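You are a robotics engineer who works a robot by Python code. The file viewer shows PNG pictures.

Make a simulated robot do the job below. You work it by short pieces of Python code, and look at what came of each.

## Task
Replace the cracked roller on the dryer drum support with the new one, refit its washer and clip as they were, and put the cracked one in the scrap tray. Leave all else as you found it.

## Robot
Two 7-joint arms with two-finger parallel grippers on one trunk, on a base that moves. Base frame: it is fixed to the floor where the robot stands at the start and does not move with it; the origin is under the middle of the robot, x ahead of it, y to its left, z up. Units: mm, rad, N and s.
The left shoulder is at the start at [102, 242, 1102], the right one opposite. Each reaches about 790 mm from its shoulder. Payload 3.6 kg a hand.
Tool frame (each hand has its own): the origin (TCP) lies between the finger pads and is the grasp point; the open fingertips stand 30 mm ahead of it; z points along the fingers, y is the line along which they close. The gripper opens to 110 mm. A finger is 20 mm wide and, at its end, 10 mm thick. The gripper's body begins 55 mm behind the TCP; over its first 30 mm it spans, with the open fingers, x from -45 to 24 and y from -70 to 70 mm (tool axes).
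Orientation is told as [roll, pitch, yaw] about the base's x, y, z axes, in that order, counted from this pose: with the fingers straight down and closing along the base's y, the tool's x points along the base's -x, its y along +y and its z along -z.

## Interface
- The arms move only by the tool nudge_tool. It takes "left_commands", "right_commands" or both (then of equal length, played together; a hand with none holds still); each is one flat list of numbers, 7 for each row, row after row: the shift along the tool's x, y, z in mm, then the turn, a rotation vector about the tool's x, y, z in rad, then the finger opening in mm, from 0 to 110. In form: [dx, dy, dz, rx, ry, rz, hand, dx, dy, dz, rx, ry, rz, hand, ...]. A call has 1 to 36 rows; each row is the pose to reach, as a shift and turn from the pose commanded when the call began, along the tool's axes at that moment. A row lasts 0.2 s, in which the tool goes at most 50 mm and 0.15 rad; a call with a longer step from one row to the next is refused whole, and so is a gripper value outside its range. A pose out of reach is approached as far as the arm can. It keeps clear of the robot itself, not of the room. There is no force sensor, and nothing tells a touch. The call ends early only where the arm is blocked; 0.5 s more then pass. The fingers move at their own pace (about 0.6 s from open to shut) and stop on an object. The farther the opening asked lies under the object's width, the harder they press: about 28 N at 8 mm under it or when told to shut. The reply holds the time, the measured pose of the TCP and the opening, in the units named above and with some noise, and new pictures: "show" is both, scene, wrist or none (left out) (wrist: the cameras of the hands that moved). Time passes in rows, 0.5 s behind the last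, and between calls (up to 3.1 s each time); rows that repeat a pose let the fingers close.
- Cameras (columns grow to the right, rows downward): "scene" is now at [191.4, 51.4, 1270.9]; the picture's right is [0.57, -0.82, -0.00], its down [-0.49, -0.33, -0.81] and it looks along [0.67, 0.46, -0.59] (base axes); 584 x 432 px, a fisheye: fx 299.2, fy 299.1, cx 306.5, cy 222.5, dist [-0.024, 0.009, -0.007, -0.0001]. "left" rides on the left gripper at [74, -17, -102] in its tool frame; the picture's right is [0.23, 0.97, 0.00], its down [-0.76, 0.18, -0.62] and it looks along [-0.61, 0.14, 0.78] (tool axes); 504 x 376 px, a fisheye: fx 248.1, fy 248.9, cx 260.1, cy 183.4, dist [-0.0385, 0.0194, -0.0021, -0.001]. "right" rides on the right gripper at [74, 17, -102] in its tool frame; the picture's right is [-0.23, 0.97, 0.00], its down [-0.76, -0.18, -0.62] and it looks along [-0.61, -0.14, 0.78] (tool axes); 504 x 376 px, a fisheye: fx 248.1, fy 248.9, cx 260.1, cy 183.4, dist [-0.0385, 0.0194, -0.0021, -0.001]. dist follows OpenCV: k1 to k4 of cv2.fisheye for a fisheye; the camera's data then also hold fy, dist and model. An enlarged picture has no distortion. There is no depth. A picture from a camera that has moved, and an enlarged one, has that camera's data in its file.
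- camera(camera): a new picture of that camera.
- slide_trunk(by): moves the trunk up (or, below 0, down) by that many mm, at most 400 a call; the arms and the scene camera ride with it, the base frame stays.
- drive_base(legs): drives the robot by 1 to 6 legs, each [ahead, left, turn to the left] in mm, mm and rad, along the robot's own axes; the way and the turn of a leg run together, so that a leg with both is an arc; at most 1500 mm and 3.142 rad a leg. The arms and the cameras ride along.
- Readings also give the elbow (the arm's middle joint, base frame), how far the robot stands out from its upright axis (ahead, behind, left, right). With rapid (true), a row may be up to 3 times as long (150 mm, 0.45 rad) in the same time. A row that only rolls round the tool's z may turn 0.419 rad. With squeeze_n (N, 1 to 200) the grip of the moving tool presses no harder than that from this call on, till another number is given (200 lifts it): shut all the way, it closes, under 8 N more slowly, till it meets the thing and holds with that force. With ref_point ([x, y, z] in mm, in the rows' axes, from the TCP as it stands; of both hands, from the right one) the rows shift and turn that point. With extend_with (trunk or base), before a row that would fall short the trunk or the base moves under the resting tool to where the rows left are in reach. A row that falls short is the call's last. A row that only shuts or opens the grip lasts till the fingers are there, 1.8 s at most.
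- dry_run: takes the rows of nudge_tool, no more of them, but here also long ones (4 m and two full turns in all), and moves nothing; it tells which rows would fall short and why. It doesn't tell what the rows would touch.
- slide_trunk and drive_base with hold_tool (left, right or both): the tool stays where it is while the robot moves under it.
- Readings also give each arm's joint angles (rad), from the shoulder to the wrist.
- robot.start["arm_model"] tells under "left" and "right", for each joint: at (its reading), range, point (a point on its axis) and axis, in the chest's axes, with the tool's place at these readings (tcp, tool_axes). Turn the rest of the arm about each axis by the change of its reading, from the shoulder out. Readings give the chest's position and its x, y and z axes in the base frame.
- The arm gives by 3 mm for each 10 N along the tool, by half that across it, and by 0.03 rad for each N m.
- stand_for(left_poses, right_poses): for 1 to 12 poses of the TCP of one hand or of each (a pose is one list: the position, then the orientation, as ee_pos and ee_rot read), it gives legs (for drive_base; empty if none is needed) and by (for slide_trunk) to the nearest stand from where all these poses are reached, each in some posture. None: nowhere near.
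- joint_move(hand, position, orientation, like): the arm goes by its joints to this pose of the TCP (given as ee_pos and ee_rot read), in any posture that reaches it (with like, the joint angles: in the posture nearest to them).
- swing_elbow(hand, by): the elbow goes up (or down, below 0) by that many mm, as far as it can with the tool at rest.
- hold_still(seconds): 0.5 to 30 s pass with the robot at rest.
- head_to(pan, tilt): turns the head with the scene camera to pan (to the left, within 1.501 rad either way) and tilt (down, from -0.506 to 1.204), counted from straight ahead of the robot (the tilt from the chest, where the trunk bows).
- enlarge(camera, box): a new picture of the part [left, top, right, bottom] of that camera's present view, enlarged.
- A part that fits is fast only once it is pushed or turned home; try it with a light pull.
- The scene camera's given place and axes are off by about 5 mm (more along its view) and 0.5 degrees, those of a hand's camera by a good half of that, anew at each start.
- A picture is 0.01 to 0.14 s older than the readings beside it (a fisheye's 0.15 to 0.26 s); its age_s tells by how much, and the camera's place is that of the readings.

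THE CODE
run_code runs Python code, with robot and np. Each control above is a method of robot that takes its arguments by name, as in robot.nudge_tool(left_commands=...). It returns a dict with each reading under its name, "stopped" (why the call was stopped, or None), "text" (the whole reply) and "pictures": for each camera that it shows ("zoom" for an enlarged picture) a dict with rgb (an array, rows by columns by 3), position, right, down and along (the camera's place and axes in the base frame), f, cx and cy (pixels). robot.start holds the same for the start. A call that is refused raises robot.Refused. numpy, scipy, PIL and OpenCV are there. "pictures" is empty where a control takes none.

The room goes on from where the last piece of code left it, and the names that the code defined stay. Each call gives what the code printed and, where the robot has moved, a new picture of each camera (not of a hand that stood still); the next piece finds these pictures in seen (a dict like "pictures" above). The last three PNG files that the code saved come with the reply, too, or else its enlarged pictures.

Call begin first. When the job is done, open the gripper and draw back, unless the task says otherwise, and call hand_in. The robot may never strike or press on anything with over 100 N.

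Request:
begin()

```text
The code runs in /workdir/runs/start0.
time_s: 0.0
left_ee_pos: [321.0, 471.2, 1106.3]
left_ee_rot: [0.001, 0.001, 0.002]
left_grip_width: 109.7
left_joint angles: [0.66, 2.423, -0.389, 2.005, 2.861, -1.71, 0.541]
left_elbow: [32.4, 456.4, 1318.6]
right_ee_pos: [348.0, 7.8, 1020.2]
right_ee_rot: [0.0, 0.001, 0.0]
right_grip_width: 110.0
right_joint angles: [2.344, 0.202, -1.681, 2.026, 2.539, -1.618, 2.224]
right_elbow: [370.0, -278.7, 1262.1]
trunk travel left (down, up): [-219.0, 544.0]
robot x, y, heading: [-1.0, 0.4, 0.002]
stands out: [440.0, 270.0, 541.0, 337.0]
chest position: [83.1, -0.8, 1105.2]
chest axes: [[0.9732, 0.0, -0.2298], [0.0, 1.0, -0.0002], [0.2298, 0.0002, 0.9732]]
head pan, tilt: [0.602, 0.63]
at 0 s; pictures: scene, right, left
```

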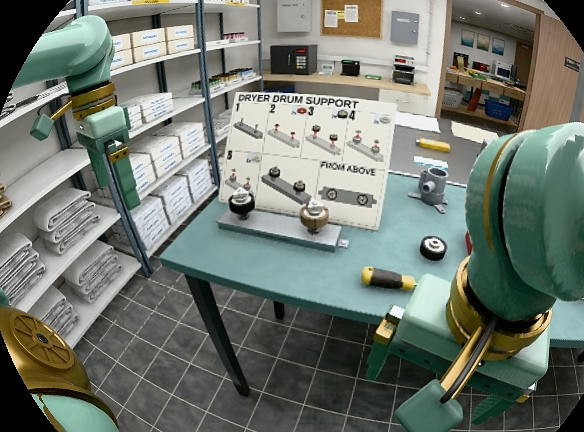

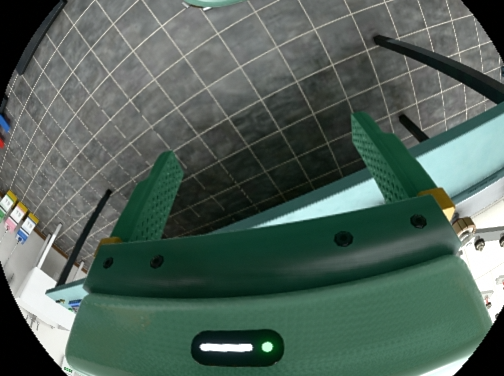

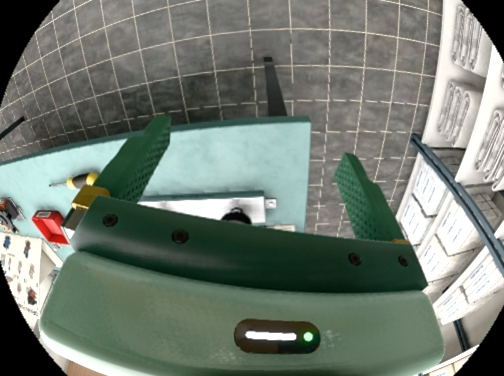

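```python
print(robot.start.keys())
print(robot.start['arm_model'])
import PIL.Image as I
def zoom(cam,box,name=None):
    r=robot.enlarge(camera=cam,box=box)
    p=r['pictures']['zoom']
    if name: I.fromarray(p['rgb']).save(name)
    return p
p=zoom('scene',[215,85,405,235],'a.png')
p2=zoom('scene',[210,170,360,280],'b.png')
print({k:(v if k!='rgb' else v.shape) for k,v in p.items()})
print({k:(v if k!='rgb' else v.shape) for k,v in robot.start['pictures']['scene'].items()})
```

```text
dict_keys(['stopped', 'text', 'time_s', 'left_ee_pos', 'left_ee_rot', 'left_grip_width', 'left_joint angles', 'left_elbow', 'right_ee_pos', 'right_ee_rot', 'right_grip_width', 'right_joint angles', 'right_elbow', 'trunk travel left (down, up)', 'robot x, y, heading', 'stands out', 'chest position', 'chest axes', 'head pan, tilt', 'pictures', 'arm_model'])
{'left': {'at': [0.66008, 2.42287, -0.38956, 2.00608, 2.8599, -1.71007, 0.54158], 'range': [[-1.15192, 2.96706], [-0.40143, 2.56563], [-2.56563, 2.56563], [0.03491, 2.51327], [-2.86234, 2.86234], [-2.86234, 2.86234], [-3.00197, 3.00197]], 'point': [[19.4, 173.5, 0.2], [19.4, 241.5, 0.2], [-23.8, 303.1, 55.9], [-98.9, 455.2, 196.5], [-8.5, 474.4, 224.6], [186.6, 470.9, 241.3], [199.3, 470.9, 187.7]], 'axis': [[0.0, -1.0, -0.0002], [0.7896, -0.0001, 0.6136], [0.4619, -0.6582, -0.5945], [0.0738, 0.6964, -0.7138], [-0.9962, 0.0183, -0.0851], [-0.5485, -0.7428, 0.3839], [-0.2298, -0.0006, 0.9732]], 'slides': [False, False, False, False, False, False, False], 'tcp': [230.3, 471.0, 56.3], 'tool_axes': [[-0.9732, -0.0011, -0.2298], [-0.0012, 1.0, 0.0004], [0.2298, 0.0006, -0.9732]]}, 'right': {'at': [2.34398, 0.20159, -1.68128, 2.02598, 2.53998, -1.61809, 2.22337], 'range': [[-1.15192, 2.96706], [-0.40143, 2.56563], [-2.56563, 2.56563], [0.03491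, 2.51327], [-2.86234, 2.86234], [-2.86234, 2.86234], [-3.00197, 3.00197]], 'point': [[19.4, -173.9, 0.1], [19.4, -241.9, 0.1], [85.0, -260.7, 64.2], [244.5, -276.0, 215.5], [255.4, -180.1, 211.4], [233.7, 8.5, 163.1], [246.4, 8.5, 109.6]], 'axis': [[0.0, -1.0, -0.0002], [0.6988, 0.0002, -0.7154], [0.7009, -0.2004, 0.6846], [-0.6787, 0.1078, 0.7264], [-0.1111, 0.9627, -0.2467], [0.7848, 0.5261, -0.3276], [0.231, 0.0003, -0.973]], 'slides': [False, False, False, False, False, False, False], 'tcp': [277.6, 8.5, -21.7], 'tool_axes': [[-0.973, -0.0003, -0.231], [-0.0004, 1.0, 0.0003], [0.231, 0.0003, -0.973]]}}
{'position': array([ 191.4,   51.4, 1270.9]), 'right': array([ 5.662e-01, -8.243e-01, -1.000e-04]), 'down': array([-0.4862, -0.3338, -0.8076]), 'along': array([ 0.6657,  0.4573, -0.5897]), 'f': 814.9, 'cx': 280.1, 'cy': 486.2, 'age_s': 0.177, 'rgb': (584, 584, 3)}
{'position': array([ 191.4,   51.4, 1270.9]), 'right': array([ 5.662e-01, -8.243e-01, -1.000e-04]), 'down': array([-0.4862, -0.3338, -0.8076]), 'along': array([ 0.6657,  0.4573, -0.5897]), 'f': 299.2, 'cx': 306.5, 'cy': 222.5, 'fy': 299.1, 'dist': array([-0.024 ,  0.009 , -0.007 , -0.0001]), 'model': 'fisheye', 'age_s': 0.177, 'rgb': (432, 584, 3)}
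at 0 s; pictures: a.png, b.png
```

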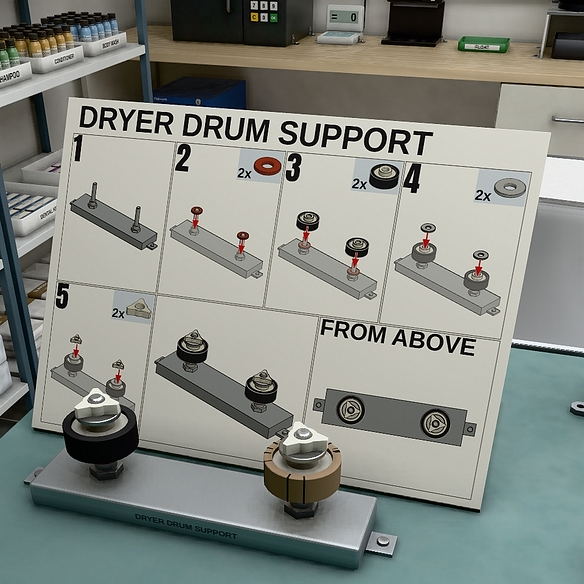

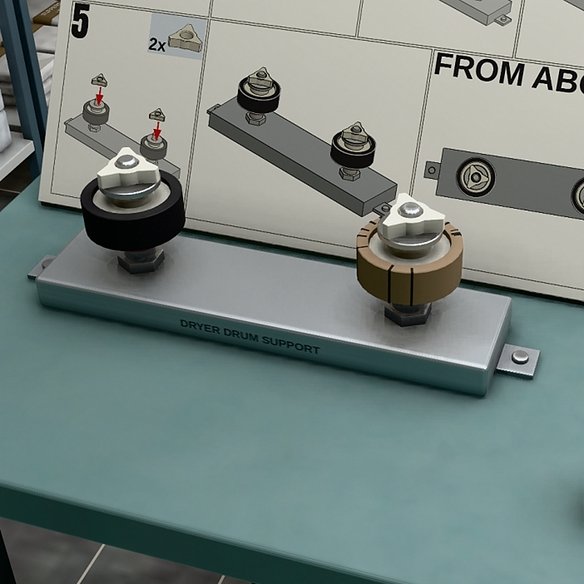

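```python
p=zoom('scene',[290,190,340,240],'a.png')
p=zoom('scene',[215,180,265,230],'b.png')
p=zoom('scene',[350,150,490,290],'c.png')
```

```text
at 0 s; pictures: a.png, b.png, c.png
```

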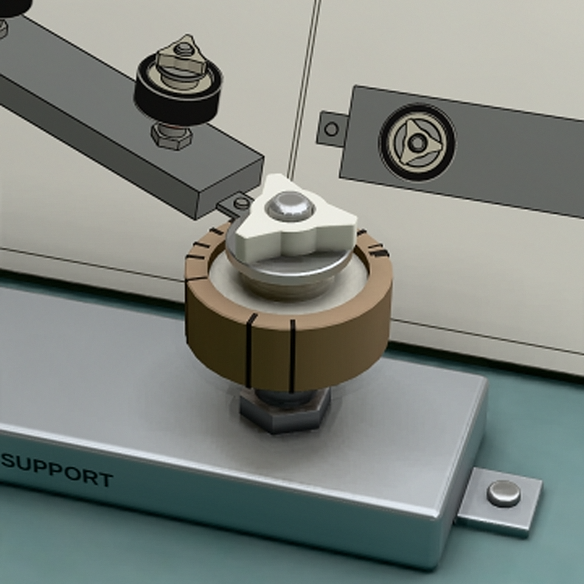

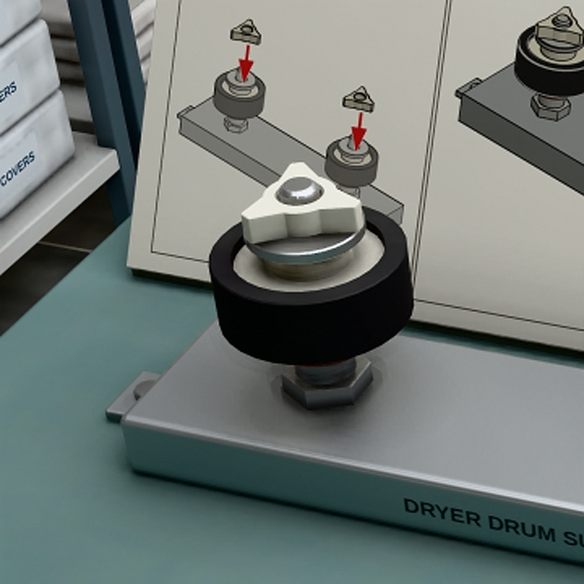

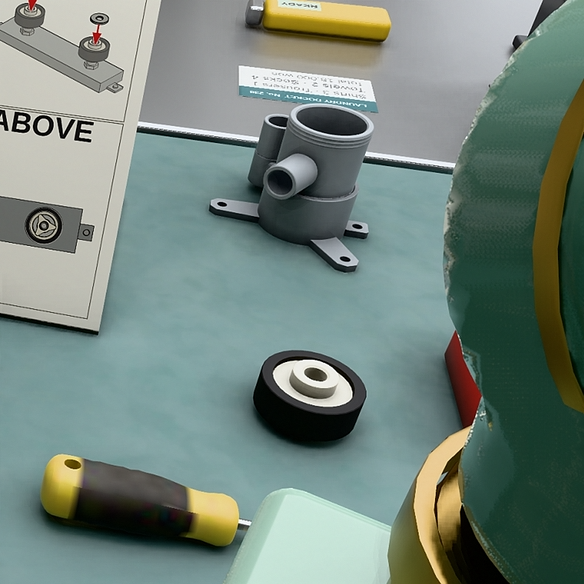

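```python
p=zoom('scene',[260,98,330,168],'a.png')
p=zoom('scene',[325,100,395,170],'b.png')
p=zoom('scene',[220,140,290,210],'c.png')
```

```text
at 0 s; pictures: a.png, b.png, c.png
```

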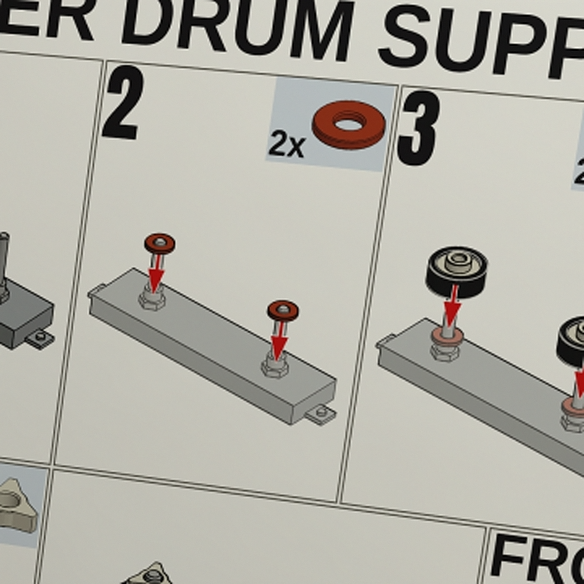

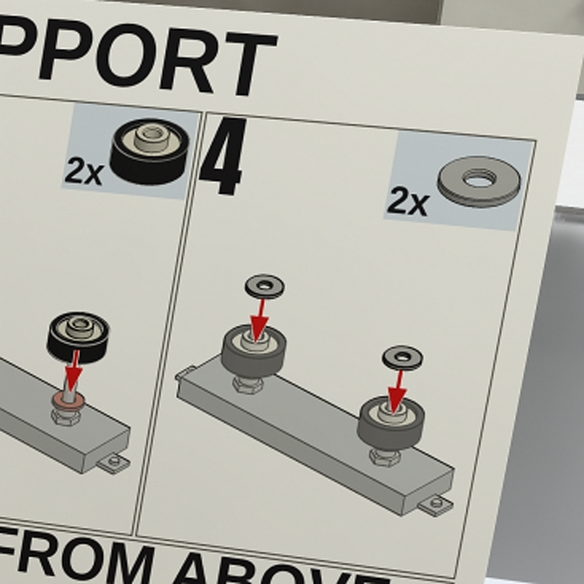

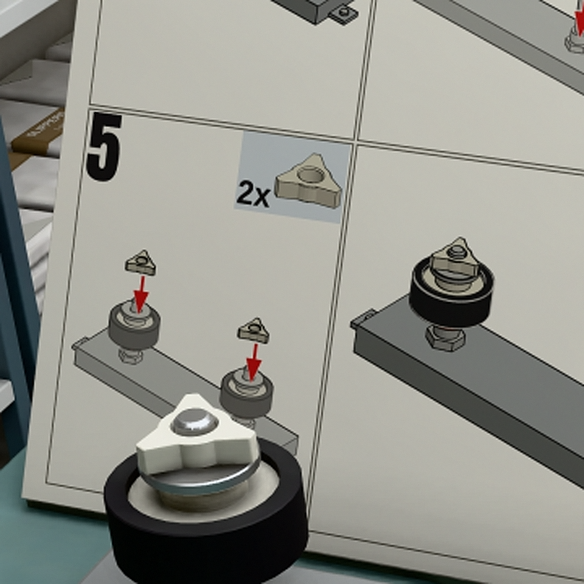

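```python
import cv2
from scipy.spatial.transform import Rotation as Rot
np.set_printoptions(precision=3,suppress=True,linewidth=160)
R0=np.diag([-1.,1,-1])
def rpy2R(r): return Rot.from_euler('xyz',r).as_matrix()@R0
def R2rpy(R): return Rot.from_matrix(R@R0.T).as_euler('xyz')
def ray(p,u,v):
    f=p['f']; fy=p.get('fy',f)
    x=(u-p['cx'])/f; y=(v-p['cy'])/fy
    if p.get('model')=='fisheye':
        k=p['dist']; td=np.hypot(x,y); t=td
        for _ in range(20):
            t=t-(t*(1+k[0]*t**2+k[1]*t**4+k[2]*t**6+k[3]*t**8)-td)/(1+3*k[0]*t**2+5*k[1]*t**4+7*k[2]*t**6+9*k[3]*t**8)
        s=np.sin(t)/max(td,1e-9); d=np.array([x*s,y*s,np.cos(t)])
    else:
        d=np.array([x,y,1.]); d/=np.linalg.norm(d)
    M=np.array([p['right'],p['down'],p['along']]).T
    d=M@d
    return np.array(p['position'],float),d/np.linalg.norm(d)
def proj(p,P):
    M=np.array([p['right'],p['down'],p['along']])
    P=np.atleast_2d(np.array(P,float))
    d=(P-np.array(p['position']))@M.T
    f=p['f']; fy=p.get('fy',f)
    if p.get('model')=='fisheye':
        k=p['dist']; r=np.hypot(d[:,0],d[:,1]); t=np.arctan2(r,d[:,2])
        td=t*(1+k[0]*t**2+k[1]*t**4+k[2]*t**6+k[3]*t**8)
        x=d[:,0]/np.maximum(r,1e-9)*td; y=d[:,1]/np.maximum(r,1e-9)*td
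    else:
        x=d[:,0]/d[:,2]; y=d[:,1]/d[:,2]
    o=np.stack([x*f+p['cx'],y*fy+p['cy']],1)
    return o[0] if len(o)==1 else o
def onz(p,u,v,z):
    o,d=ray(p,u,v); return o+d*(z-o[2])/d[2]
def tri(obs):
    A=np.zeros((3,3));b=np.zeros(3);rs=[]
    for p,u,v in obs:
        o,d=ray(p,u,v); Q=np.eye(3)-np.outer(d,d); A+=Q;b+=Q@o; rs.append((o,Q))
    X=np.linalg.solve(A,b)
    return X,[round(float(np.linalg.norm(Q@(X-o))),2) for o,Q in rs]
S0=robot.start['pictures']
print(tri([(S0['scene'],160,257),(S0['left'],310,118)]))
print(tri([(S0['scene'],364,274),(S0['left'],96,177)]))
r=robot.head_to(pan=-0.1,tilt=0.6)
print(r['text'])
```

```text
(array([371.722, 561.32 , 861.043]), [3.25, 3.25])
(array([572.741, 181.525, 867.726]), [0.45, 0.45])
time_s: 1.5
left_ee_pos: [321.0, 471.2, 1106.2]
left_ee_rot: [0.001, 0.001, 0.002]
left_grip_width: 109.7
left_joint angles: [0.66, 2.423, -0.389, 2.005, 2.861, -1.71, 0.541]
left_elbow: [32.4, 456.4, 1318.6]
right_ee_pos: [348.0, 7.8, 1020.2]
right_ee_rot: [0.0, 0.001, 0.0]
right_grip_width: 110.0
right_joint angles: [2.344, 0.202, -1.681, 2.026, 2.539, -1.618, 2.224]
right_elbow: [370.0, -278.7, 1262.1]
trunk travel left (down, up): [-219.0, 544.0]
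robot x, y, heading: [-1.0, 0.4, 0.002]
stands out: [440.0, 270.0, 541.0, 337.0]
chest position: [83.1, -0.8, 1105.2]
chest axes: [[0.9732, 0.0, -0.2298], [0.0, 1.0, -0.0002], [0.2298, 0.0002, 0.9732]]
head pan, tilt: [-0.099, 0.6]
at 1 s; pictures: scene
```

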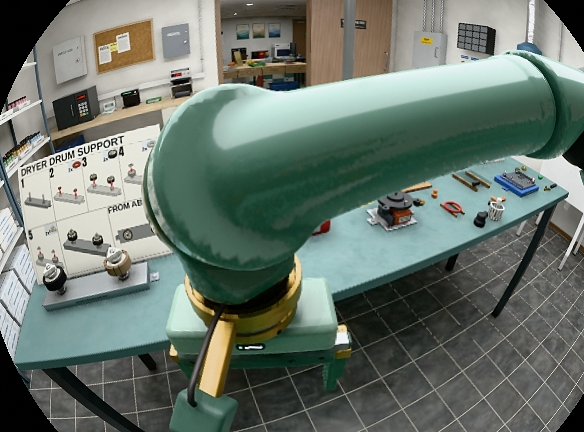

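```python
last={'r':r}
def upd(r):
    last['r']=r; return r
def pose(h,r=None):
    r=r or last['r']
    return np.array(r[h+'_ee_pos'],float),rpy2R(r[h+'_ee_rot'])
cmd={h:pose(h) for h in('left','right')}
grip={'left':110.,'right':110.}
def sync(h): cmd[h]=pose(h)
def brief(r,hs=('left','right')):
    for h in hs: print(h,r[h+'_ee_pos'],r[h+'_ee_rot'],'w',r[h+'_grip_width'],'err',np.round(pose(h,r)[0]-cmd[h][0],1))
    if r['stopped']: print('STOPPED',r['stopped'])
def mkrows(h,wps,step=30,astep=0.12):
    p0,Ra=cmd[h]; rows=[]; pc,Rc,gc=p0,Ra,grip[h]
    for w in wps:
        p=pc if w.get('p') is None else np.array(w['p'],float)
        R=Rc if w.get('R') is None else w['R']
        g=gc if w.get('g') is None else w['g']
        rv=Rot.from_matrix(Rc.T@R).as_rotvec()
        n=max(1,int(np.ceil(np.linalg.norm(p-pc)/w.get('step',step))),int(np.ceil(np.linalg.norm(rv)/w.get('astep',astep))),w.get('n',1))
        for i in range(1,n+1):
            t=i/n; pi=pc+(p-pc)*t; Ri=Rc@Rot.from_rotvec(rv*t).as_matrix()
            rows.append((pi,Ri,g))
        pc,Rc,gc=p,R,g
    return rows
def flat(h,rows):
    p0,Ra=cmd[h]; out=[]
    for pi,Ri,g in rows:
        out+=list(Ra.T@(pi-p0))+list(Rot.from_matrix(Ra.T@Ri).as_rotvec())+[g]
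    return [float(x) for x in out]
def path(h,wps,step=30,astep=0.12,quiet=False,**kw):
    rows=mkrows(h,wps,step,astep)
    while rows:
        ch,rows=rows[:36],rows[36:]
        r=upd(robot.nudge_tool(**{h+'_commands':flat(h,ch)},**kw))
        cmd[h]=(ch[-1][0],ch[-1][1]); grip[h]=ch[-1][2]
        if r['stopped']:
            print(r['text']); sync(h); break
    if not quiet: brief(r,(h,))
    return r
def go(h,p=None,R=None,g=None,n=1,**kw):
    return path(h,[dict(p=p,R=R,g=g,n=n)],**kw)
def dry(h,p,R):
    return robot.dry_run(**{h+'_commands':flat(h,[(np.array(p,float),R,grip[h])])})['text']
print(dry('right',[330,-330,1080],R0))
r=go('right',[330,-330,1080],R0)
print(r['text'])
```

```text
right hand would fall short: row 1 (row 1: joint 1, 5 at its end (1 is at the shoulder); short by 38.0 mm and 0.0 rad; another posture of the arm reaches the last pose; with extend_with the robot looks for a place from which the rows are in reach)
right [333.6, -290.5, 1070.7] [0.002, 0.001, 0.0] w 110.0 err [ 3.6 39.5 -9.3]
time_s: 4.2
left_ee_pos: [320.8, 471.1, 1106.3]
left_ee_rot: [0.001, 0.001, 0.002]
left_grip_width: 109.7
left_joint angles: [0.661, 2.424, -0.389, 2.005, 2.862, -1.712, 0.541]
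left_elbow: [32.3, 455.1, 1318.3]
right_ee_pos: [333.6, -290.5, 1070.7]
right_ee_rot: [0.002, 0.001, 0.0]
right_grip_width: 110.0
right_joint angles: [2.93, 1.225, -2.152, 2.351, 2.871, -2.087, 1.765]
right_elbow: [170.9, -528.6, 1211.9]
right hand out of reach, approached as far as the arm can: row 11 (row 11: joint 1, 5 at its end (1 is at the shoulder); short by 11.0 mm and 0.0 rad)
right joints allow a turn about the tool's z of: [1.222, -4.712]
trunk travel left (down, up): [-219.0, 544.0]
robot x, y, heading: [-1.0, 0.4, 0.002]
stands out: [389.0, 270.0, 541.0, 597.0]
chest position: [83.2, -0.8, 1104.7]
chest axes: [[0.9731, 0.0, -0.2303], [0.0, 1.0, -0.0002], [0.2303, 0.0001, 0.9731]]
head pan, tilt: [-0.099, 0.6]
at 4 s; pictures: scene, right
```

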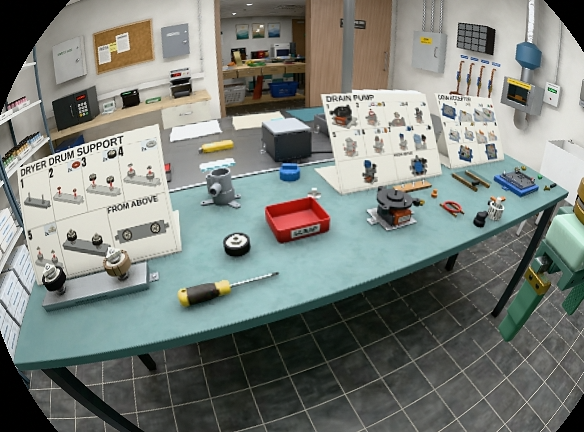

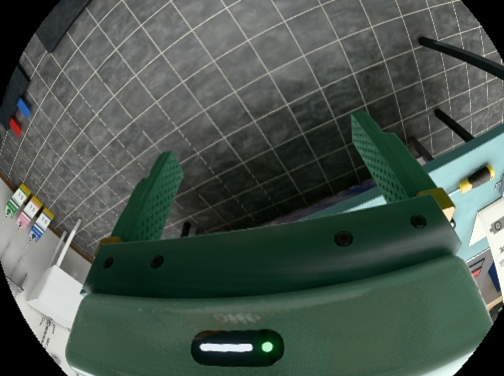

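```python
sync('right')
S1=seen['scene']
p=zoom('scene',[200,160,340,300],'a.png')
p2=zoom('scene',[215,222,259,266],'b.png')
p3=zoom('scene',[30,220,170,330],'c.png')
for nm,a,b in [('newroller',(433,243),(236,240)),('clipR',(315,204),(114,253)),('clipL',(240,196),(50,270)),('bolt',(343,242),(155,276)),('corner',(160,257),(14,361))]:
    print(nm,tri([(S0['scene'],*a),(S1,*b)]), onz(S0['scene'],*a,860), onz(S1,*b,860))
print(S1['position'])
```

```text
newroller (array([681.38 ,  84.427, 913.53 ]), [1.14, 1.14]) [752.582  89.081 860.   ] [753.998  98.792 860.   ]
clipR (array([593.457, 308.184, 965.224]), [0.74, 0.74]) [733.462 397.472 860.   ] [723.655 415.508 860.   ]
clipL (array([549.305, 465.24 , 956.283]), [2.66, 2.66]) [653.659 587.901 860.   ] [658.101 613.875 860.   ]
bolt (array([615.495, 252.826, 883.976]), [0.47, 0.47]) [641.045 265.016 860.   ] [641.315 269.302 860.   ]
corner (array([362.703, 538.488, 880.363]), [2.68, 2.68]) [368.655 561.522 860.   ] [373.656 569.478 860.   ]
[ 208.    -8.9 1273.1]
at 4 s; pictures: a.png, b.png, c.png
```

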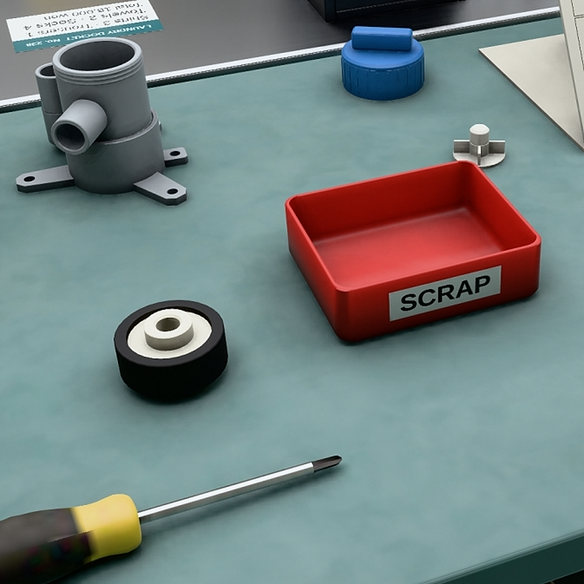

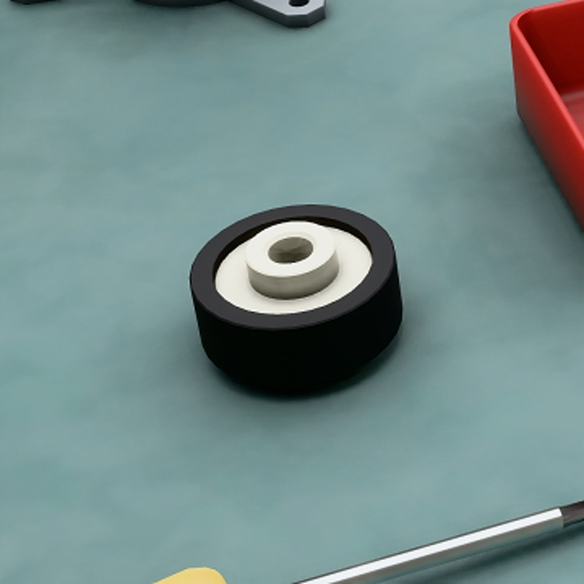

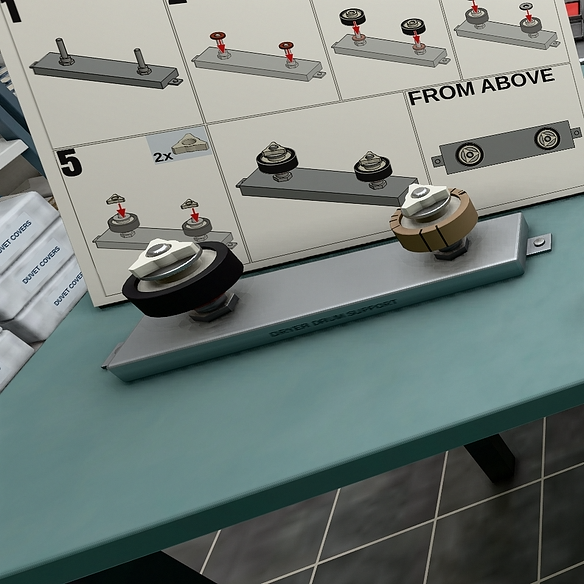

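```python
for uv in [(14,361),(100,354),(200,332),(300,305),(400,270),(500,226),(568,193)]:
    print('edge',onz(S1,*uv,860))
print('board bottom',onz(S0['scene'],218,202,860),onz(S0['scene'],380,231,860),onz(S1,182,252,860))
print('board top',tri([(S0['scene'],236,91),(S1,14,165)]),tri([(S0['scene'],396,103),(S1,159,123)]))
print('tray',[onz(p,*uv,860) for uv in [(345,345),(537,296),(290,252)]])
print('screwdriver',onz(S1,180,299,872),onz(S1,278,273,865))
print('new roller',onz(p2,291,250,890))
print(robot.stand_for(left_poses=[[600,330,950,0,0,0.3],[720,95,875,0,0,0.3],[770,-50,900,0,0,0.3]]))
```

```text
edge [373.656 569.478 860.   ]
edge [437.42  332.847 860.   ]
edge [499.119 143.401 860.   ]
edge [551.381 -31.953 860.   ]
edge [ 617.097 -243.635  860.   ]
edge [ 736.403 -613.311  860.   ]
edge [  921.415 -1226.41    860.   ]
board bottom [598.078 617.205 860.   ] [723.315 212.603 860.   ] [718.964 223.334 860.   ]
board top (array([ 627.6  ,  531.886, 1158.944]), [3.23, 3.23]) (array([ 814.904,  246.162, 1133.988]), [0.56, 0.56])
tray [array([728.602,  -2.907, 860.   ]), array([ 764.192, -118.854,  860.   ]), array([826.46 ,  29.142, 860.   ])]
screwdriver [565.516 189.859 872.   ] [632.659   4.351 865.   ]
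new roller [718.36   90.952 890.   ]
{'stopped': None, 'text': 'legs: [[225.0, -150.0, 0.0]]\nby: 0.0', 'legs': [[225.0, -150.0, 0.0]], 'by': 0.0, 'pictures': {}}
at 4 s; pictures: scene
```

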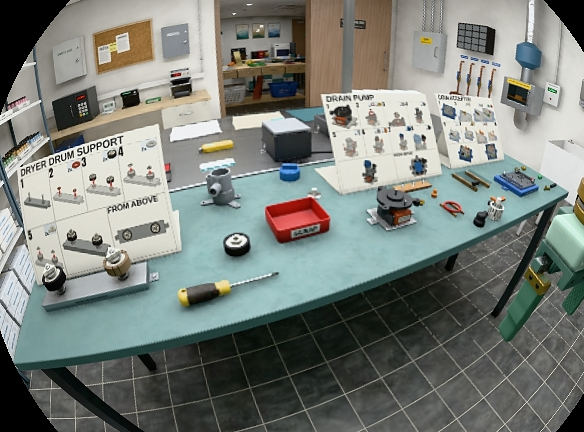

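```python
AM=robot.start['arm_model']
def fk(h,q,full=False):
    m=AM[h]; R=np.eye(3); t=np.zeros(3); pts=[]
    for i in range(7):
        a=np.array(m['axis'][i]); a=a/np.linalg.norm(a); pt=np.array(m['point'][i])
        pts.append(R@pt+t)
        Ri=Rot.from_rotvec(a*(q[i]-m['at'][i])).as_matrix()
        t=R@(pt-Ri@pt)+t; R=R@Ri
    P=R@np.array(m['tcp'])+t; Rt=R@np.array(m['tool_axes']).T
    return (P,Rt,np.array(pts)) if full else (P,Rt)
def chest(r=None):
    r=r or last['r']; return np.array(r['chest position']),np.array(r['chest axes']).T
c,C=chest()
P,Rt=fk('right',last['r']['right_joint angles']); print(C@P+c, R2rpy(C@Rt))
from scipy.optimize import least_squares
def iks(h,P,R,c,C,n=30,seed=0):
    rg=np.array(AM[h]['range']); rng=np.random.default_rng(seed); out=[]
    Pc=C.T@(np.array(P)-c); Rc=C.T@R
    mid=rg.mean(1); half=(rg[:,1]-rg[:,0])/2
    def f(q):
        p,r_=fk(h,q); return np.r_[(p-Pc)/10,Rot.from_matrix(Rc.T@r_).as_rotvec()*30,0.3*((q-mid)/half)**3]
    for k in range(n):
        s=least_squares(f,rng.uniform(rg[:,0],rg[:,1]),bounds=(rg[:,0],rg[:,1]),max_nfev=60)
        if np.linalg.norm(s.fun[:6])<0.1 and not any(np.abs(s.x-o).max()<0.15 for o in out): out.append(s.x)
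    for q in out:
        pts=fk(h,q,True)[2]
        print(h,q,'margin',round(np.minimum(q-rg[:,0],rg[:,1]-q).min(),2),'elbow',np.round(C@pts[3]+c))
    return out
for h,P,yaw in [('left',[500,140,975],0),('right',[500,140,950],0.0),('right',[560,-270,900],0)]:
    print(P); iks(h,P,rpy2R([0,0,yaw]),c,C,n=12)
```

```text
[ 333.047 -292.696 1070.966] [ 0.003  0.    -0.001]
[500, 140, 975]
left [-0.899  2.566  1.212  1.816 -1.736  1.658 -2.499] margin 0.0 elbow [ 357.  388. 1209.]
left [ 2.149  0.599 -1.808  1.816 -1.851  1.769 -2.521] margin 0.48 elbow [ 362.  393. 1187.]
left [-0.898  2.566  1.21   1.817  2.404 -1.657  1.641] margin 0.0 elbow [ 357.  388. 1209.]
[500, 140, 950]
right [ 2.009 -0.288 -1.737  1.011 -1.844  1.797 -2.433] margin 0.11 elbow [ 388. -127. 1155.]
right [ 1.858 -0.281 -1.503  1.011  2.258 -2.015  1.964] margin 0.12 elbow [ 393. -128. 1119.]
[560, -270, 900]
right [ 1.4    0.747 -1.007  1.607 -2.739  2.35   3.002] margin 0.0 elbow [ 334. -437. 1018.]
right [-0.886  2.448  0.852  1.608 -1.604  1.378 -2.818] margin 0.12 elbow [ 339. -425. 1194.]
right [ 2.023  0.796 -1.924  1.607 -1.915  1.642 -2.865] margin 0.14 elbow [ 337. -446. 1142.]
right [-0.93   2.421  0.925  1.608  2.292 -1.432  1.141] margin 0.14 elbow [ 338. -431. 1184.]
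at 4 s; pictures: none, as the robot has not moved
```

```python
print('shelf foot',onz(S0['left'],414,137,0),onz(S0['scene'],150,277,0),'table leg',onz(S0['left'],268,59,0),onz(S0['scene'],244,394,0))
for h,P,yaw in [('left',[490,20,975],0),('left',[490,20,975],-0.6),('right',[490,20,950],0.0),('right',[490,20,950],0.6),('right',[550,-390,900],0),('right',[535,-243,880],0.0),('right',[535,-243,880],0.6)]:
    print(P,yaw); iks(h,P,rpy2R([0,0,yaw]),c,C,n=14)
```

```text
shelf foot [ 599.629 1529.843    0.   ] [ 582.483 1522.489    0.   ] table leg [437.647 535.484   0.   ] [423.702 542.431   0.   ]
[490, 20, 975] 0
left [ 2.127  0.257 -1.768  1.646 -1.796  1.733 -2.336] margin 0.66 elbow [ 397.  292. 1194.]
[490, 20, 975] -0.6
left [ 1.696  0.227 -1.232  1.646 -2.583  2.423  3.002] margin 0.0 elbow [ 412.  284. 1077.]
left [ 2.166  0.249 -1.816  1.646 -1.736  1.68  -2.926] margin 0.08 elbow [ 394.  290. 1204.]
left [ 1.978  0.273 -1.583  1.647  2.373 -1.942  1.407] margin 0.49 elbow [ 406.  297. 1154.]
[490, 20, 950] 0.0
right [ 2.072  0.128 -1.778  1.548 -1.811  1.693 -2.286] margin 0.53 elbow [ 406. -254. 1178.]
[490, 20, 950] 0.6
right [ 1.624  0.096 -1.223  1.548 -2.694  2.425  3.002] margin 0.0 elbow [ 412. -245. 1055.]
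right [ 2.109  0.12  -1.824  1.548 -1.748  1.642 -2.876] margin 0.13 elbow [ 403. -252. 1188.]
right [ 1.903  0.145 -1.57   1.548  2.299 -1.936  1.433] margin 0.55 elbow [ 413. -259. 1132.]
[550, -390, 900] 0
right [ 2.16  -0.315  2.125  1.54  -1.562 -1.382 -0.658] margin 0.09 elbow [ 393. -170. 1192.]
right [ 1.607  1.042 -1.324  1.54  -2.343  2.017  2.954] margin 0.05 elbow [ 282. -498. 1072.]
right [-0.808  2.23   0.731  1.541  2.327 -1.416  0.831] margin 0.34 elbow [ 291. -477. 1186.]
right [ 2.174 -0.307  2.147  1.541  0.783  1.363  1.713] margin 0.09 elbow [ 392. -172. 1196.]
[535, -243, 880] 0.0
right [-0.904  2.459  0.851  1.731 -1.643  1.308 -2.651] margin 0.11 elbow [ 342. -422. 1191.]
right [ 1.981  0.794 -1.912  1.73  -1.955  1.601 -2.713] margin 0.29 elbow [ 338. -446. 1133.]
right [-0.941  2.436  0.909  1.731  2.211 -1.355  1.251] margin 0.13 elbow [ 342. -428. 1182.]
[535, -243, 880] 0.6
right [ 1.651  0.821 -1.459  1.73  -2.301  1.935  2.817] margin 0.19 elbow [ 334. -451. 1068.]
right [-0.942  2.435  0.91   1.731  2.21  -1.356  0.652] margin 0.13 elbow [ 342. -428. 1181.]
right [ 1.688  0.823 -1.51   1.731  2.098 -1.896  0.914] margin 0.76 elbow [ 334. -452. 1075.]
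right [-1.053  2.381  1.076  1.73  -1.836  1.487  3.002] margin 0.0 elbow [ 340. -439. 1156.]
at 4 s; pictures: none, as the robot has not moved
```

```python
r=upd(robot.drive_base(legs=[[0,0,0.294],[185,120,0]]))
r=upd(robot.head_to(pan=0.0,tilt=0.75))
print(r['text']); sync('left'); sync('right')
```

```text
time_s: 8.7
left_ee_pos: [317.7, 711.5, 1107.6]
left_ee_rot: [0.001, 0.002, 0.293]
left_grip_width: 109.7
left_joint angles: [0.661, 2.424, -0.389, 2.005, 2.862, -1.712, 0.541]
left_elbow: [44.2, 612.8, 1321.7]
right_ee_pos: [549.7, -16.1, 1072.2]
right_ee_rot: [0.002, 0.001, 0.292]
right_grip_width: 110.0
right_joint angles: [2.93, 1.223, -2.154, 2.351, 2.869, -2.087, 1.765]
right_elbow: [460.4, -286.4, 1210.3]
trunk travel left (down, up): [-219.0, 544.0]
robot x, y, heading: [147.7, 166.2, 0.294]
stands out: [389.0, 313.0, 541.0, 597.0]
chest position: [226.4, 191.7, 1106.0]
chest axes: [[0.9318, 0.2804, -0.2303], [-0.2882, 0.9576, 0.0], [0.2205, 0.0664, 0.9731]]
head pan, tilt: [0.0, 0.75]
at 9 s; pictures: scene, right, left
```

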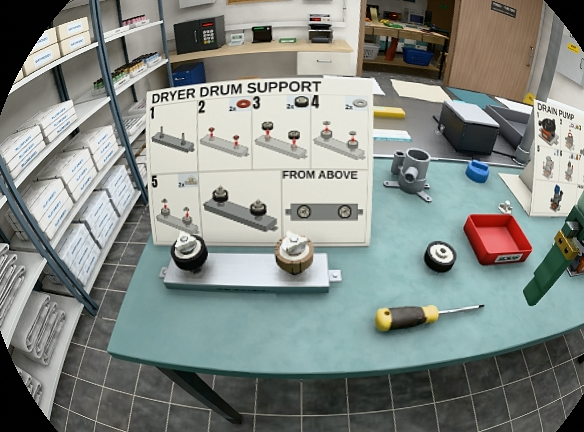

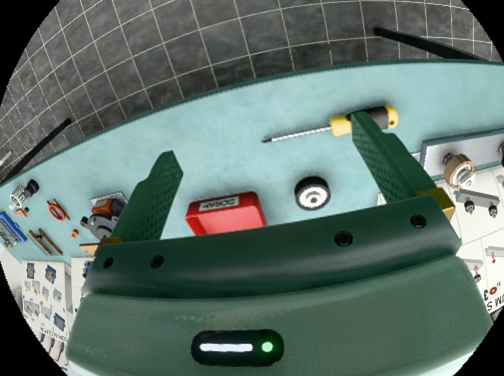

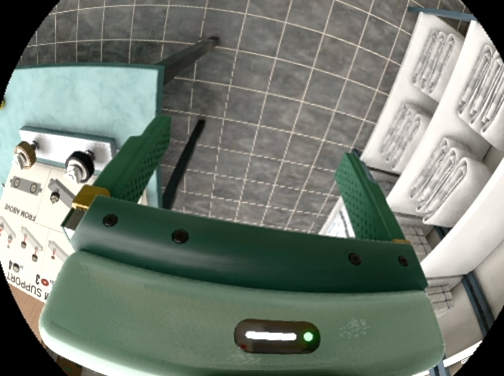

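```python
S2=dict(seen)
za=zoom('scene',[269,227,319,277],'a.png')
zb=zoom('right',[436,148,480,192],'b.png')
zc=zoom('left',[4,134,48,178],'c.png')
for z in (za,zb,zc): print({k:(v if k!='rgb' else v.shape) for k,v in z.items()})
```

```text
{'position': array([ 339.6,  226.4, 1259.8]), 'right': array([ 0.288, -0.958,  0.   ]), 'down': array([-0.653, -0.196, -0.731]), 'along': array([ 0.7  ,  0.21 , -0.682]), 'f': 2178.6, 'cx': 384.8, 'cy': 73.3, 'age_s': 0.202, 'rgb': (584, 584, 3)}
{'position': array([ 474.3,  -20. , 1174.4]), 'right': array([-0.064,  0.998, -0.   ]), 'down': array([0.78 , 0.05 , 0.624]), 'along': array([ 0.623,  0.04 , -0.781]), 'f': 1230.5, 'cx': -1079.4, 'cy': 348.1, 'age_s': 0.16, 'rgb': (504, 504, 3)}
{'position': array([ 250.9,  673.9, 1208.8]), 'right': array([-0.499,  0.867,  0.003]), 'down': array([0.679, 0.389, 0.622]), 'along': array([ 0.538,  0.312, -0.783]), 'f': 796.7, 'cx': 1451.6, 'cy': 403.5, 'age_s': 0.164, 'rgb': (504, 504, 3)}
at 9 s; pictures: a.png, b.png, c.png
```

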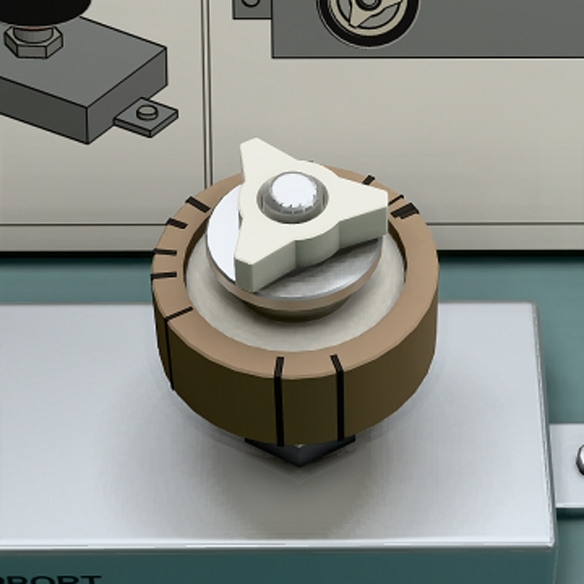

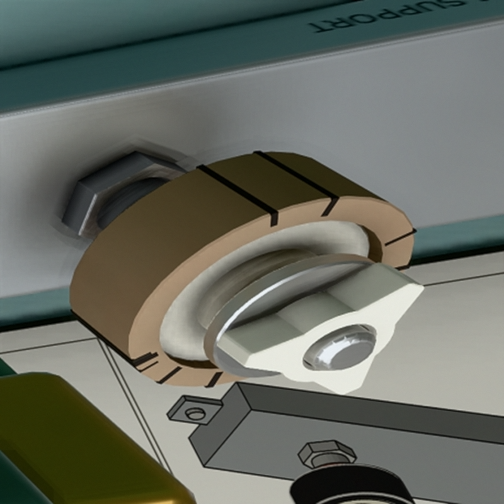

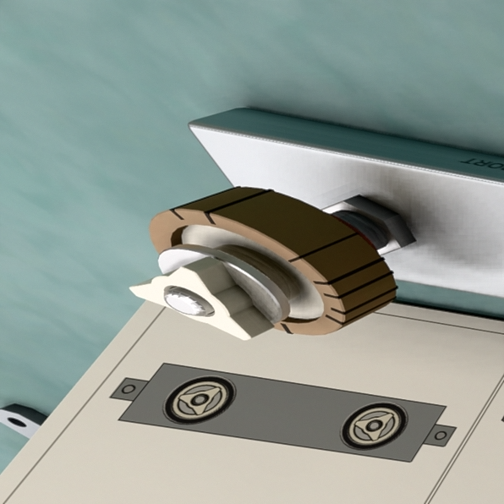

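```python
HD=0.294
U=np.array([np.cos(HD),np.sin(HD),0]);V=np.array([-np.sin(HD),np.cos(HD),0]);Z=np.array([0,0,1.])
def uv(P): P=np.array(P); return np.round(np.array([P@U,P@V,P[2]]),1)
def W(u,v,z): return u*U+v*V+z*Z
X,e=tri([(za,293,188),(zb,347,353),(zc,186,301)]); print('shaft top',X,e,uv(X))
for nm,a,b,c_ in [('tipR',(387,198),(243,368),(134,290)),('tipNear',(243,261),(423,287),(246,337)),('tipFar',(248,140),(352,392),None)]:
    o=[(za,*a),(zb,*b)]+([(zc,*c_)] if c_ else [])
    print(nm,tri(o))
sc=S2['scene']
for nm,a,b in [('boardTL',(146,92),(14,165)),('boardTR',(375,77),(159,123)),('boardBR',(369,246),(182,252)),('newroller',(441,251),(236,240))]:
    X,e=tri([(sc,*a),(S1,*b)]);print(nm,X,e,uv(X))
X,e=tri([(sc,441,251),(S2['right'],314,197)]);print('newroller',X,e,uv(X))
X,e=tri([(sc,484,306),(S2['right'],262,141)]);print('sd tip',X,e,uv(X))
X,e=tri([(sc,108,352),(S2['left'],163,66)]);print('corner',X,e,uv(X))
```

```text
shaft top [633.135 332.318 942.522] [4.22, 4.58, 0.93] [702.3 134.6 942.5]
tipR (array([639.795, 313.852, 939.968]), [5.35, 5.59, 1.06])
tipNear (array([625.569, 346.362, 937.514]), [13.48, 3.27, 15.63])
tipFar (array([648.359, 348.876, 937.988]), [4.51, 4.51])
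boardTL [ 659.673  574.158 1152.033] [1.97, 1.97] [ 797.7  358.4 1152. ]
boardTR [ 845.974  258.82  1129.87 ] [2.34, 2.34] [ 884.7    2.6 1129.9]
boardBR [718.242 222.029 862.424] [1.53, 1.53] [751.8   4.4 862.4]
newroller [717.757  91.343 888.284] [0.72, 0.72] [ 713.4 -120.6  888.3]
newroller [735.296  85.531 873.807] [1.26, 1.26] [ 728.5 -131.2  873.8]
sd tip [646.743  -7.096 852.499] [3.98, 3.98] [ 616.9 -194.2  852.5]
corner [373.299 577.967 847.397] [3.4, 3.4] [524.8 445.  847.4]
at 9 s; pictures: none, as the robot has not moved
```

```python
def Ry(yaw,pitch=0,roll=0): return rpy2R([roll,pitch,HD+yaw])
c,C=chest()
for P,yaw in [(W(560,420,1120),0),(W(690,135,1000),0),(W(690,135,1000),-0.5),(W(690,135,1000),0.5),(W(590,230,890),0)]:
    print(uv(P),yaw); iks('left',P,Ry(yaw),c,C,n=20)
```

```text
[ 560.  420. 1120.] 0
left [-0.983  1.987  1.93   2.118 -2.306  2.827  3.002] margin 0.0 elbow [ 228.  731. 1164.]
left [ 0.028  2.12   0.708  2.118 -1.541  2.006 -2.979] margin 0.02 elbow [ 157.  691. 1273.]
left [ 2.832  1.143 -2.006  2.119 -1.78   2.268 -3.002] margin 0.0 elbow [ 182.  716. 1227.]
left [ 2.156  1.154 -1.209  2.118 -2.308  2.828  3.002] margin 0.0 elbow [ 228.  731. 1164.]
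[ 690.  135. 1000.] 0
left [ 2.165  0.235 -1.756  1.571 -1.772  1.783 -2.408] margin 0.59 elbow [ 442.  555. 1207.]
left [ 2.051  0.247 -1.61   1.571  2.443 -1.942  1.954] margin 0.42 elbow [ 449.  561. 1177.]
[ 690.  135. 1000.] -0.5
left [ 1.731  0.193 -1.194  1.571 -2.637  2.508  3.002] margin 0.0 elbow [ 463.  550. 1090.]
left [ 2.193  0.229 -1.793  1.571 -1.726  1.745 -2.902] margin 0.1 elbow [ 440.  553. 1214.]
left [ 2.021  0.248 -1.572  1.571  2.437 -1.985  1.484] margin 0.43 elbow [ 450.  562. 1169.]
[ 690.  135. 1000.] 0.5
left [ 2.146  0.238 -1.732  1.571 -1.803  1.809 -1.913] margin 0.64 elbow [ 443.  557. 1202.]
left [ 2.12   0.242 -1.699  1.571  2.462 -1.844  2.387] margin 0.4 elbow [ 444.  558. 1195.]
[590. 230. 890.] 0
left [-1.077  2.566  1.213  2.195 -1.953  1.511 -2.009] margin 0.0 elbow [ 391.  647. 1163.]
left [ 1.987  0.596 -1.846  2.195 -2.023  1.604 -2.042] margin 0.32 elbow [ 390.  652. 1144.]
left [ 1.886  0.615 -1.738  2.195  2.085 -1.724  2.105] margin 0.32 elbow [ 389.  656. 1120.]
left [-1.076  2.566  1.211  2.196  2.068 -1.509  2.013] margin 0.0 elbow [ 391.  647. 1164.]
at 9 s; pictures: none, as the robot has not moved
```

```python
P=W(590,260,1090)
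sol=iks('left',P,Ry(0),c,C,n=20)
try:
    r=upd(robot.joint_move(hand='left',position=list(P),orientation=[0,0,HD],like=[2.05,0.5,-1.6,1.9,2.4,-2.0,2.0]))
    print(r['text']); sync('left')
except robot.Refused as e: print(e)
```

```text
left [-0.533  2.483  1.258  2.051 -1.485  1.799 -2.439] margin 0.08 elbow [ 307.  645. 1286.]
left [ 2.348  0.691 -1.579  2.051 -1.734  2.06  -2.449] margin 0.46 elbow [ 336.  661. 1236.]
left [-0.529  2.483  1.253  2.052  2.78  -1.795  1.823] margin 0.08 elbow [ 307.  645. 1286.]
left [ 2.405  0.69  -1.645  2.051  2.787 -2.001  2.025] margin 0.08 elbow [ 330.  659. 1247.]
time_s: 12.3
left_ee_pos: [489.6, 419.8, 1090.4]
left_ee_rot: [0.0, 0.002, 0.295]
left_grip_width: 109.7
left_joint angles: [2.354, 0.689, -1.59, 2.049, 2.791, -2.047, 2.07]
left_elbow: [335.9, 661.3, 1240.7]
right_ee_pos: [549.8, -16.0, 1072.3]
right_ee_rot: [0.0, 0.001, 0.291]
right_grip_width: 110.0
right_joint angles: [2.925, 1.225, -2.152, 2.351, 2.866, -2.086, 1.765]
right_elbow: [460.4, -286.4, 1210.3]
trunk travel left (down, up): [-219.0, 544.0]
robot x, y, heading: [147.7, 166.3, 0.294]
stands out: [460.0, 313.0, 479.0, 597.0]
chest position: [224.6, 192.0, 1106.3]
chest axes: [[0.9321, 0.2805, -0.2293], [-0.2882, 0.9576, -0.0001], [0.2195, 0.0662, 0.9734]]
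head pan, tilt: [0.0, 0.75]
at 12 s; pictures: scene, left
```

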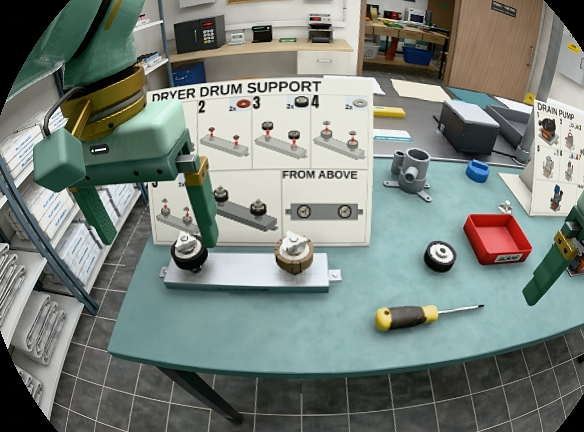

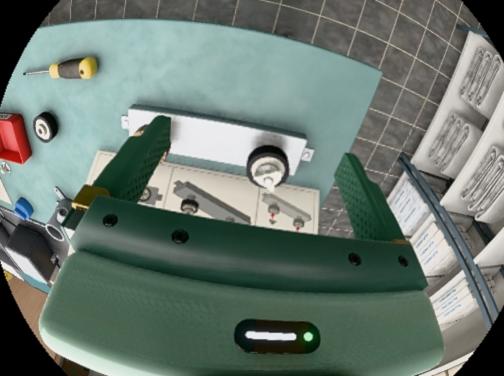

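```python
def snap(h,targets):
    """enlarged pictures centred on 3D points; targets: list of (P,halfsize_px)"""
    r=upd(robot.camera(camera=h)) if False else robot.camera(camera=h)
    full=r['pictures'][h]; out=[]
    H_,W_=full['rgb'].shape[:2]
    for P,hs in targets:
        u,v=proj(full,P); u=np.clip(u,hs,W_-hs); v=np.clip(v,hs,H_-hs)
        out.append(zoom(h,[int(round(u-hs)),int(round(v-hs)),int(round(u+hs)),int(round(v+hs))]))
    return full,out
r=robot.camera(camera='left'); print(r.keys())
SH=np.array([633.1,332.3,942.5])
BC=W(790,170,930)
poses=[(W(620,135,1030),(0,0,0)),(W(640,135,1030),(0,-0.45,0)),(W(640,230,1030),(-0.6,-0.3,0)),(W(640,60,1030),(0.6,-0.3,0)),(W(630,200,1040),(0,-0.3,-0.45)),(W(630,90,1040),(0.1,-0.3,0.35))]
for P,a in poses: print(dry('left',P,Ry(*a)))
```

```text
dict_keys(['stopped', 'text', 'taken', 'pictures'])
every row is in reach
every row is in reach
every row is in reach
every row is in reach
every row is in reach
every row is in reach
at 12 s; pictures: scene
```

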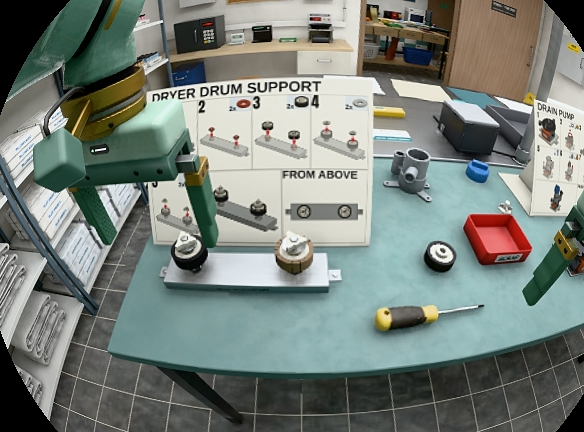

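```python
CAL={'left':[],'right':[]}
def calview(h,P,a):
    r=go(h,P,Ry(*a)); r=upd(robot.hold_still(seconds=0.5))
    full,zs=snap(h,[(SH,42),(W(790,200,930),75),(W(790,60,930),75)])
    CAL[h].append(dict(pose=pose(h),full=full,zs=zs))
for P,a in poses: calview('left',P,a)
def sheet(ims,name,cols=3,sz=None):
    ims=[i if sz is None else cv2.resize(i,sz,interpolation=cv2.INTER_AREA) for i in ims]
    while len(ims)%cols: ims.append(np.zeros_like(ims[0]))
    I.fromarray(np.vstack([np.hstack(ims[i:i+cols]) for i in range(0,len(ims),cols)])).save(name)
sheet([v['full']['rgb'] for v in CAL['left']],'a.png')
sheet([v['zs'][0]['rgb'] for v in CAL['left']],'b.png')
sheet([v['zs'][1]['rgb'] for v in CAL['left']],'c.png')
```

```text
left [555.2, 308.4, 1028.8] [0.001, 0.004, 0.295] w 109.7 err [ 0.9 -0.5 -1.2]
left [571.9, 314.0, 1030.0] [-0.005, -0.454, 0.297] w 109.7 err [-1.5 -0.7  0. ]
left [545.6, 405.2, 1027.7] [0.002, -0.301, -0.308] w 109.7 err [-0.3 -0.4 -2.3]
left [593.6, 242.4, 1029.4] [0.001, -0.308, 0.896] w 109.7 err [-1.6 -0.5 -0.6]
left [545.3, 373.9, 1038.6] [-0.454, -0.305, 0.296] w 109.7 err [ 0.3 -0.1 -1.4]
left [577.3, 269.2, 1038.5] [0.349, -0.298, 0.392] w 109.7 err [ 0.4  0.5 -1.5]
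at 26 s; pictures: scene, left, a.png, b.png, c.png
```

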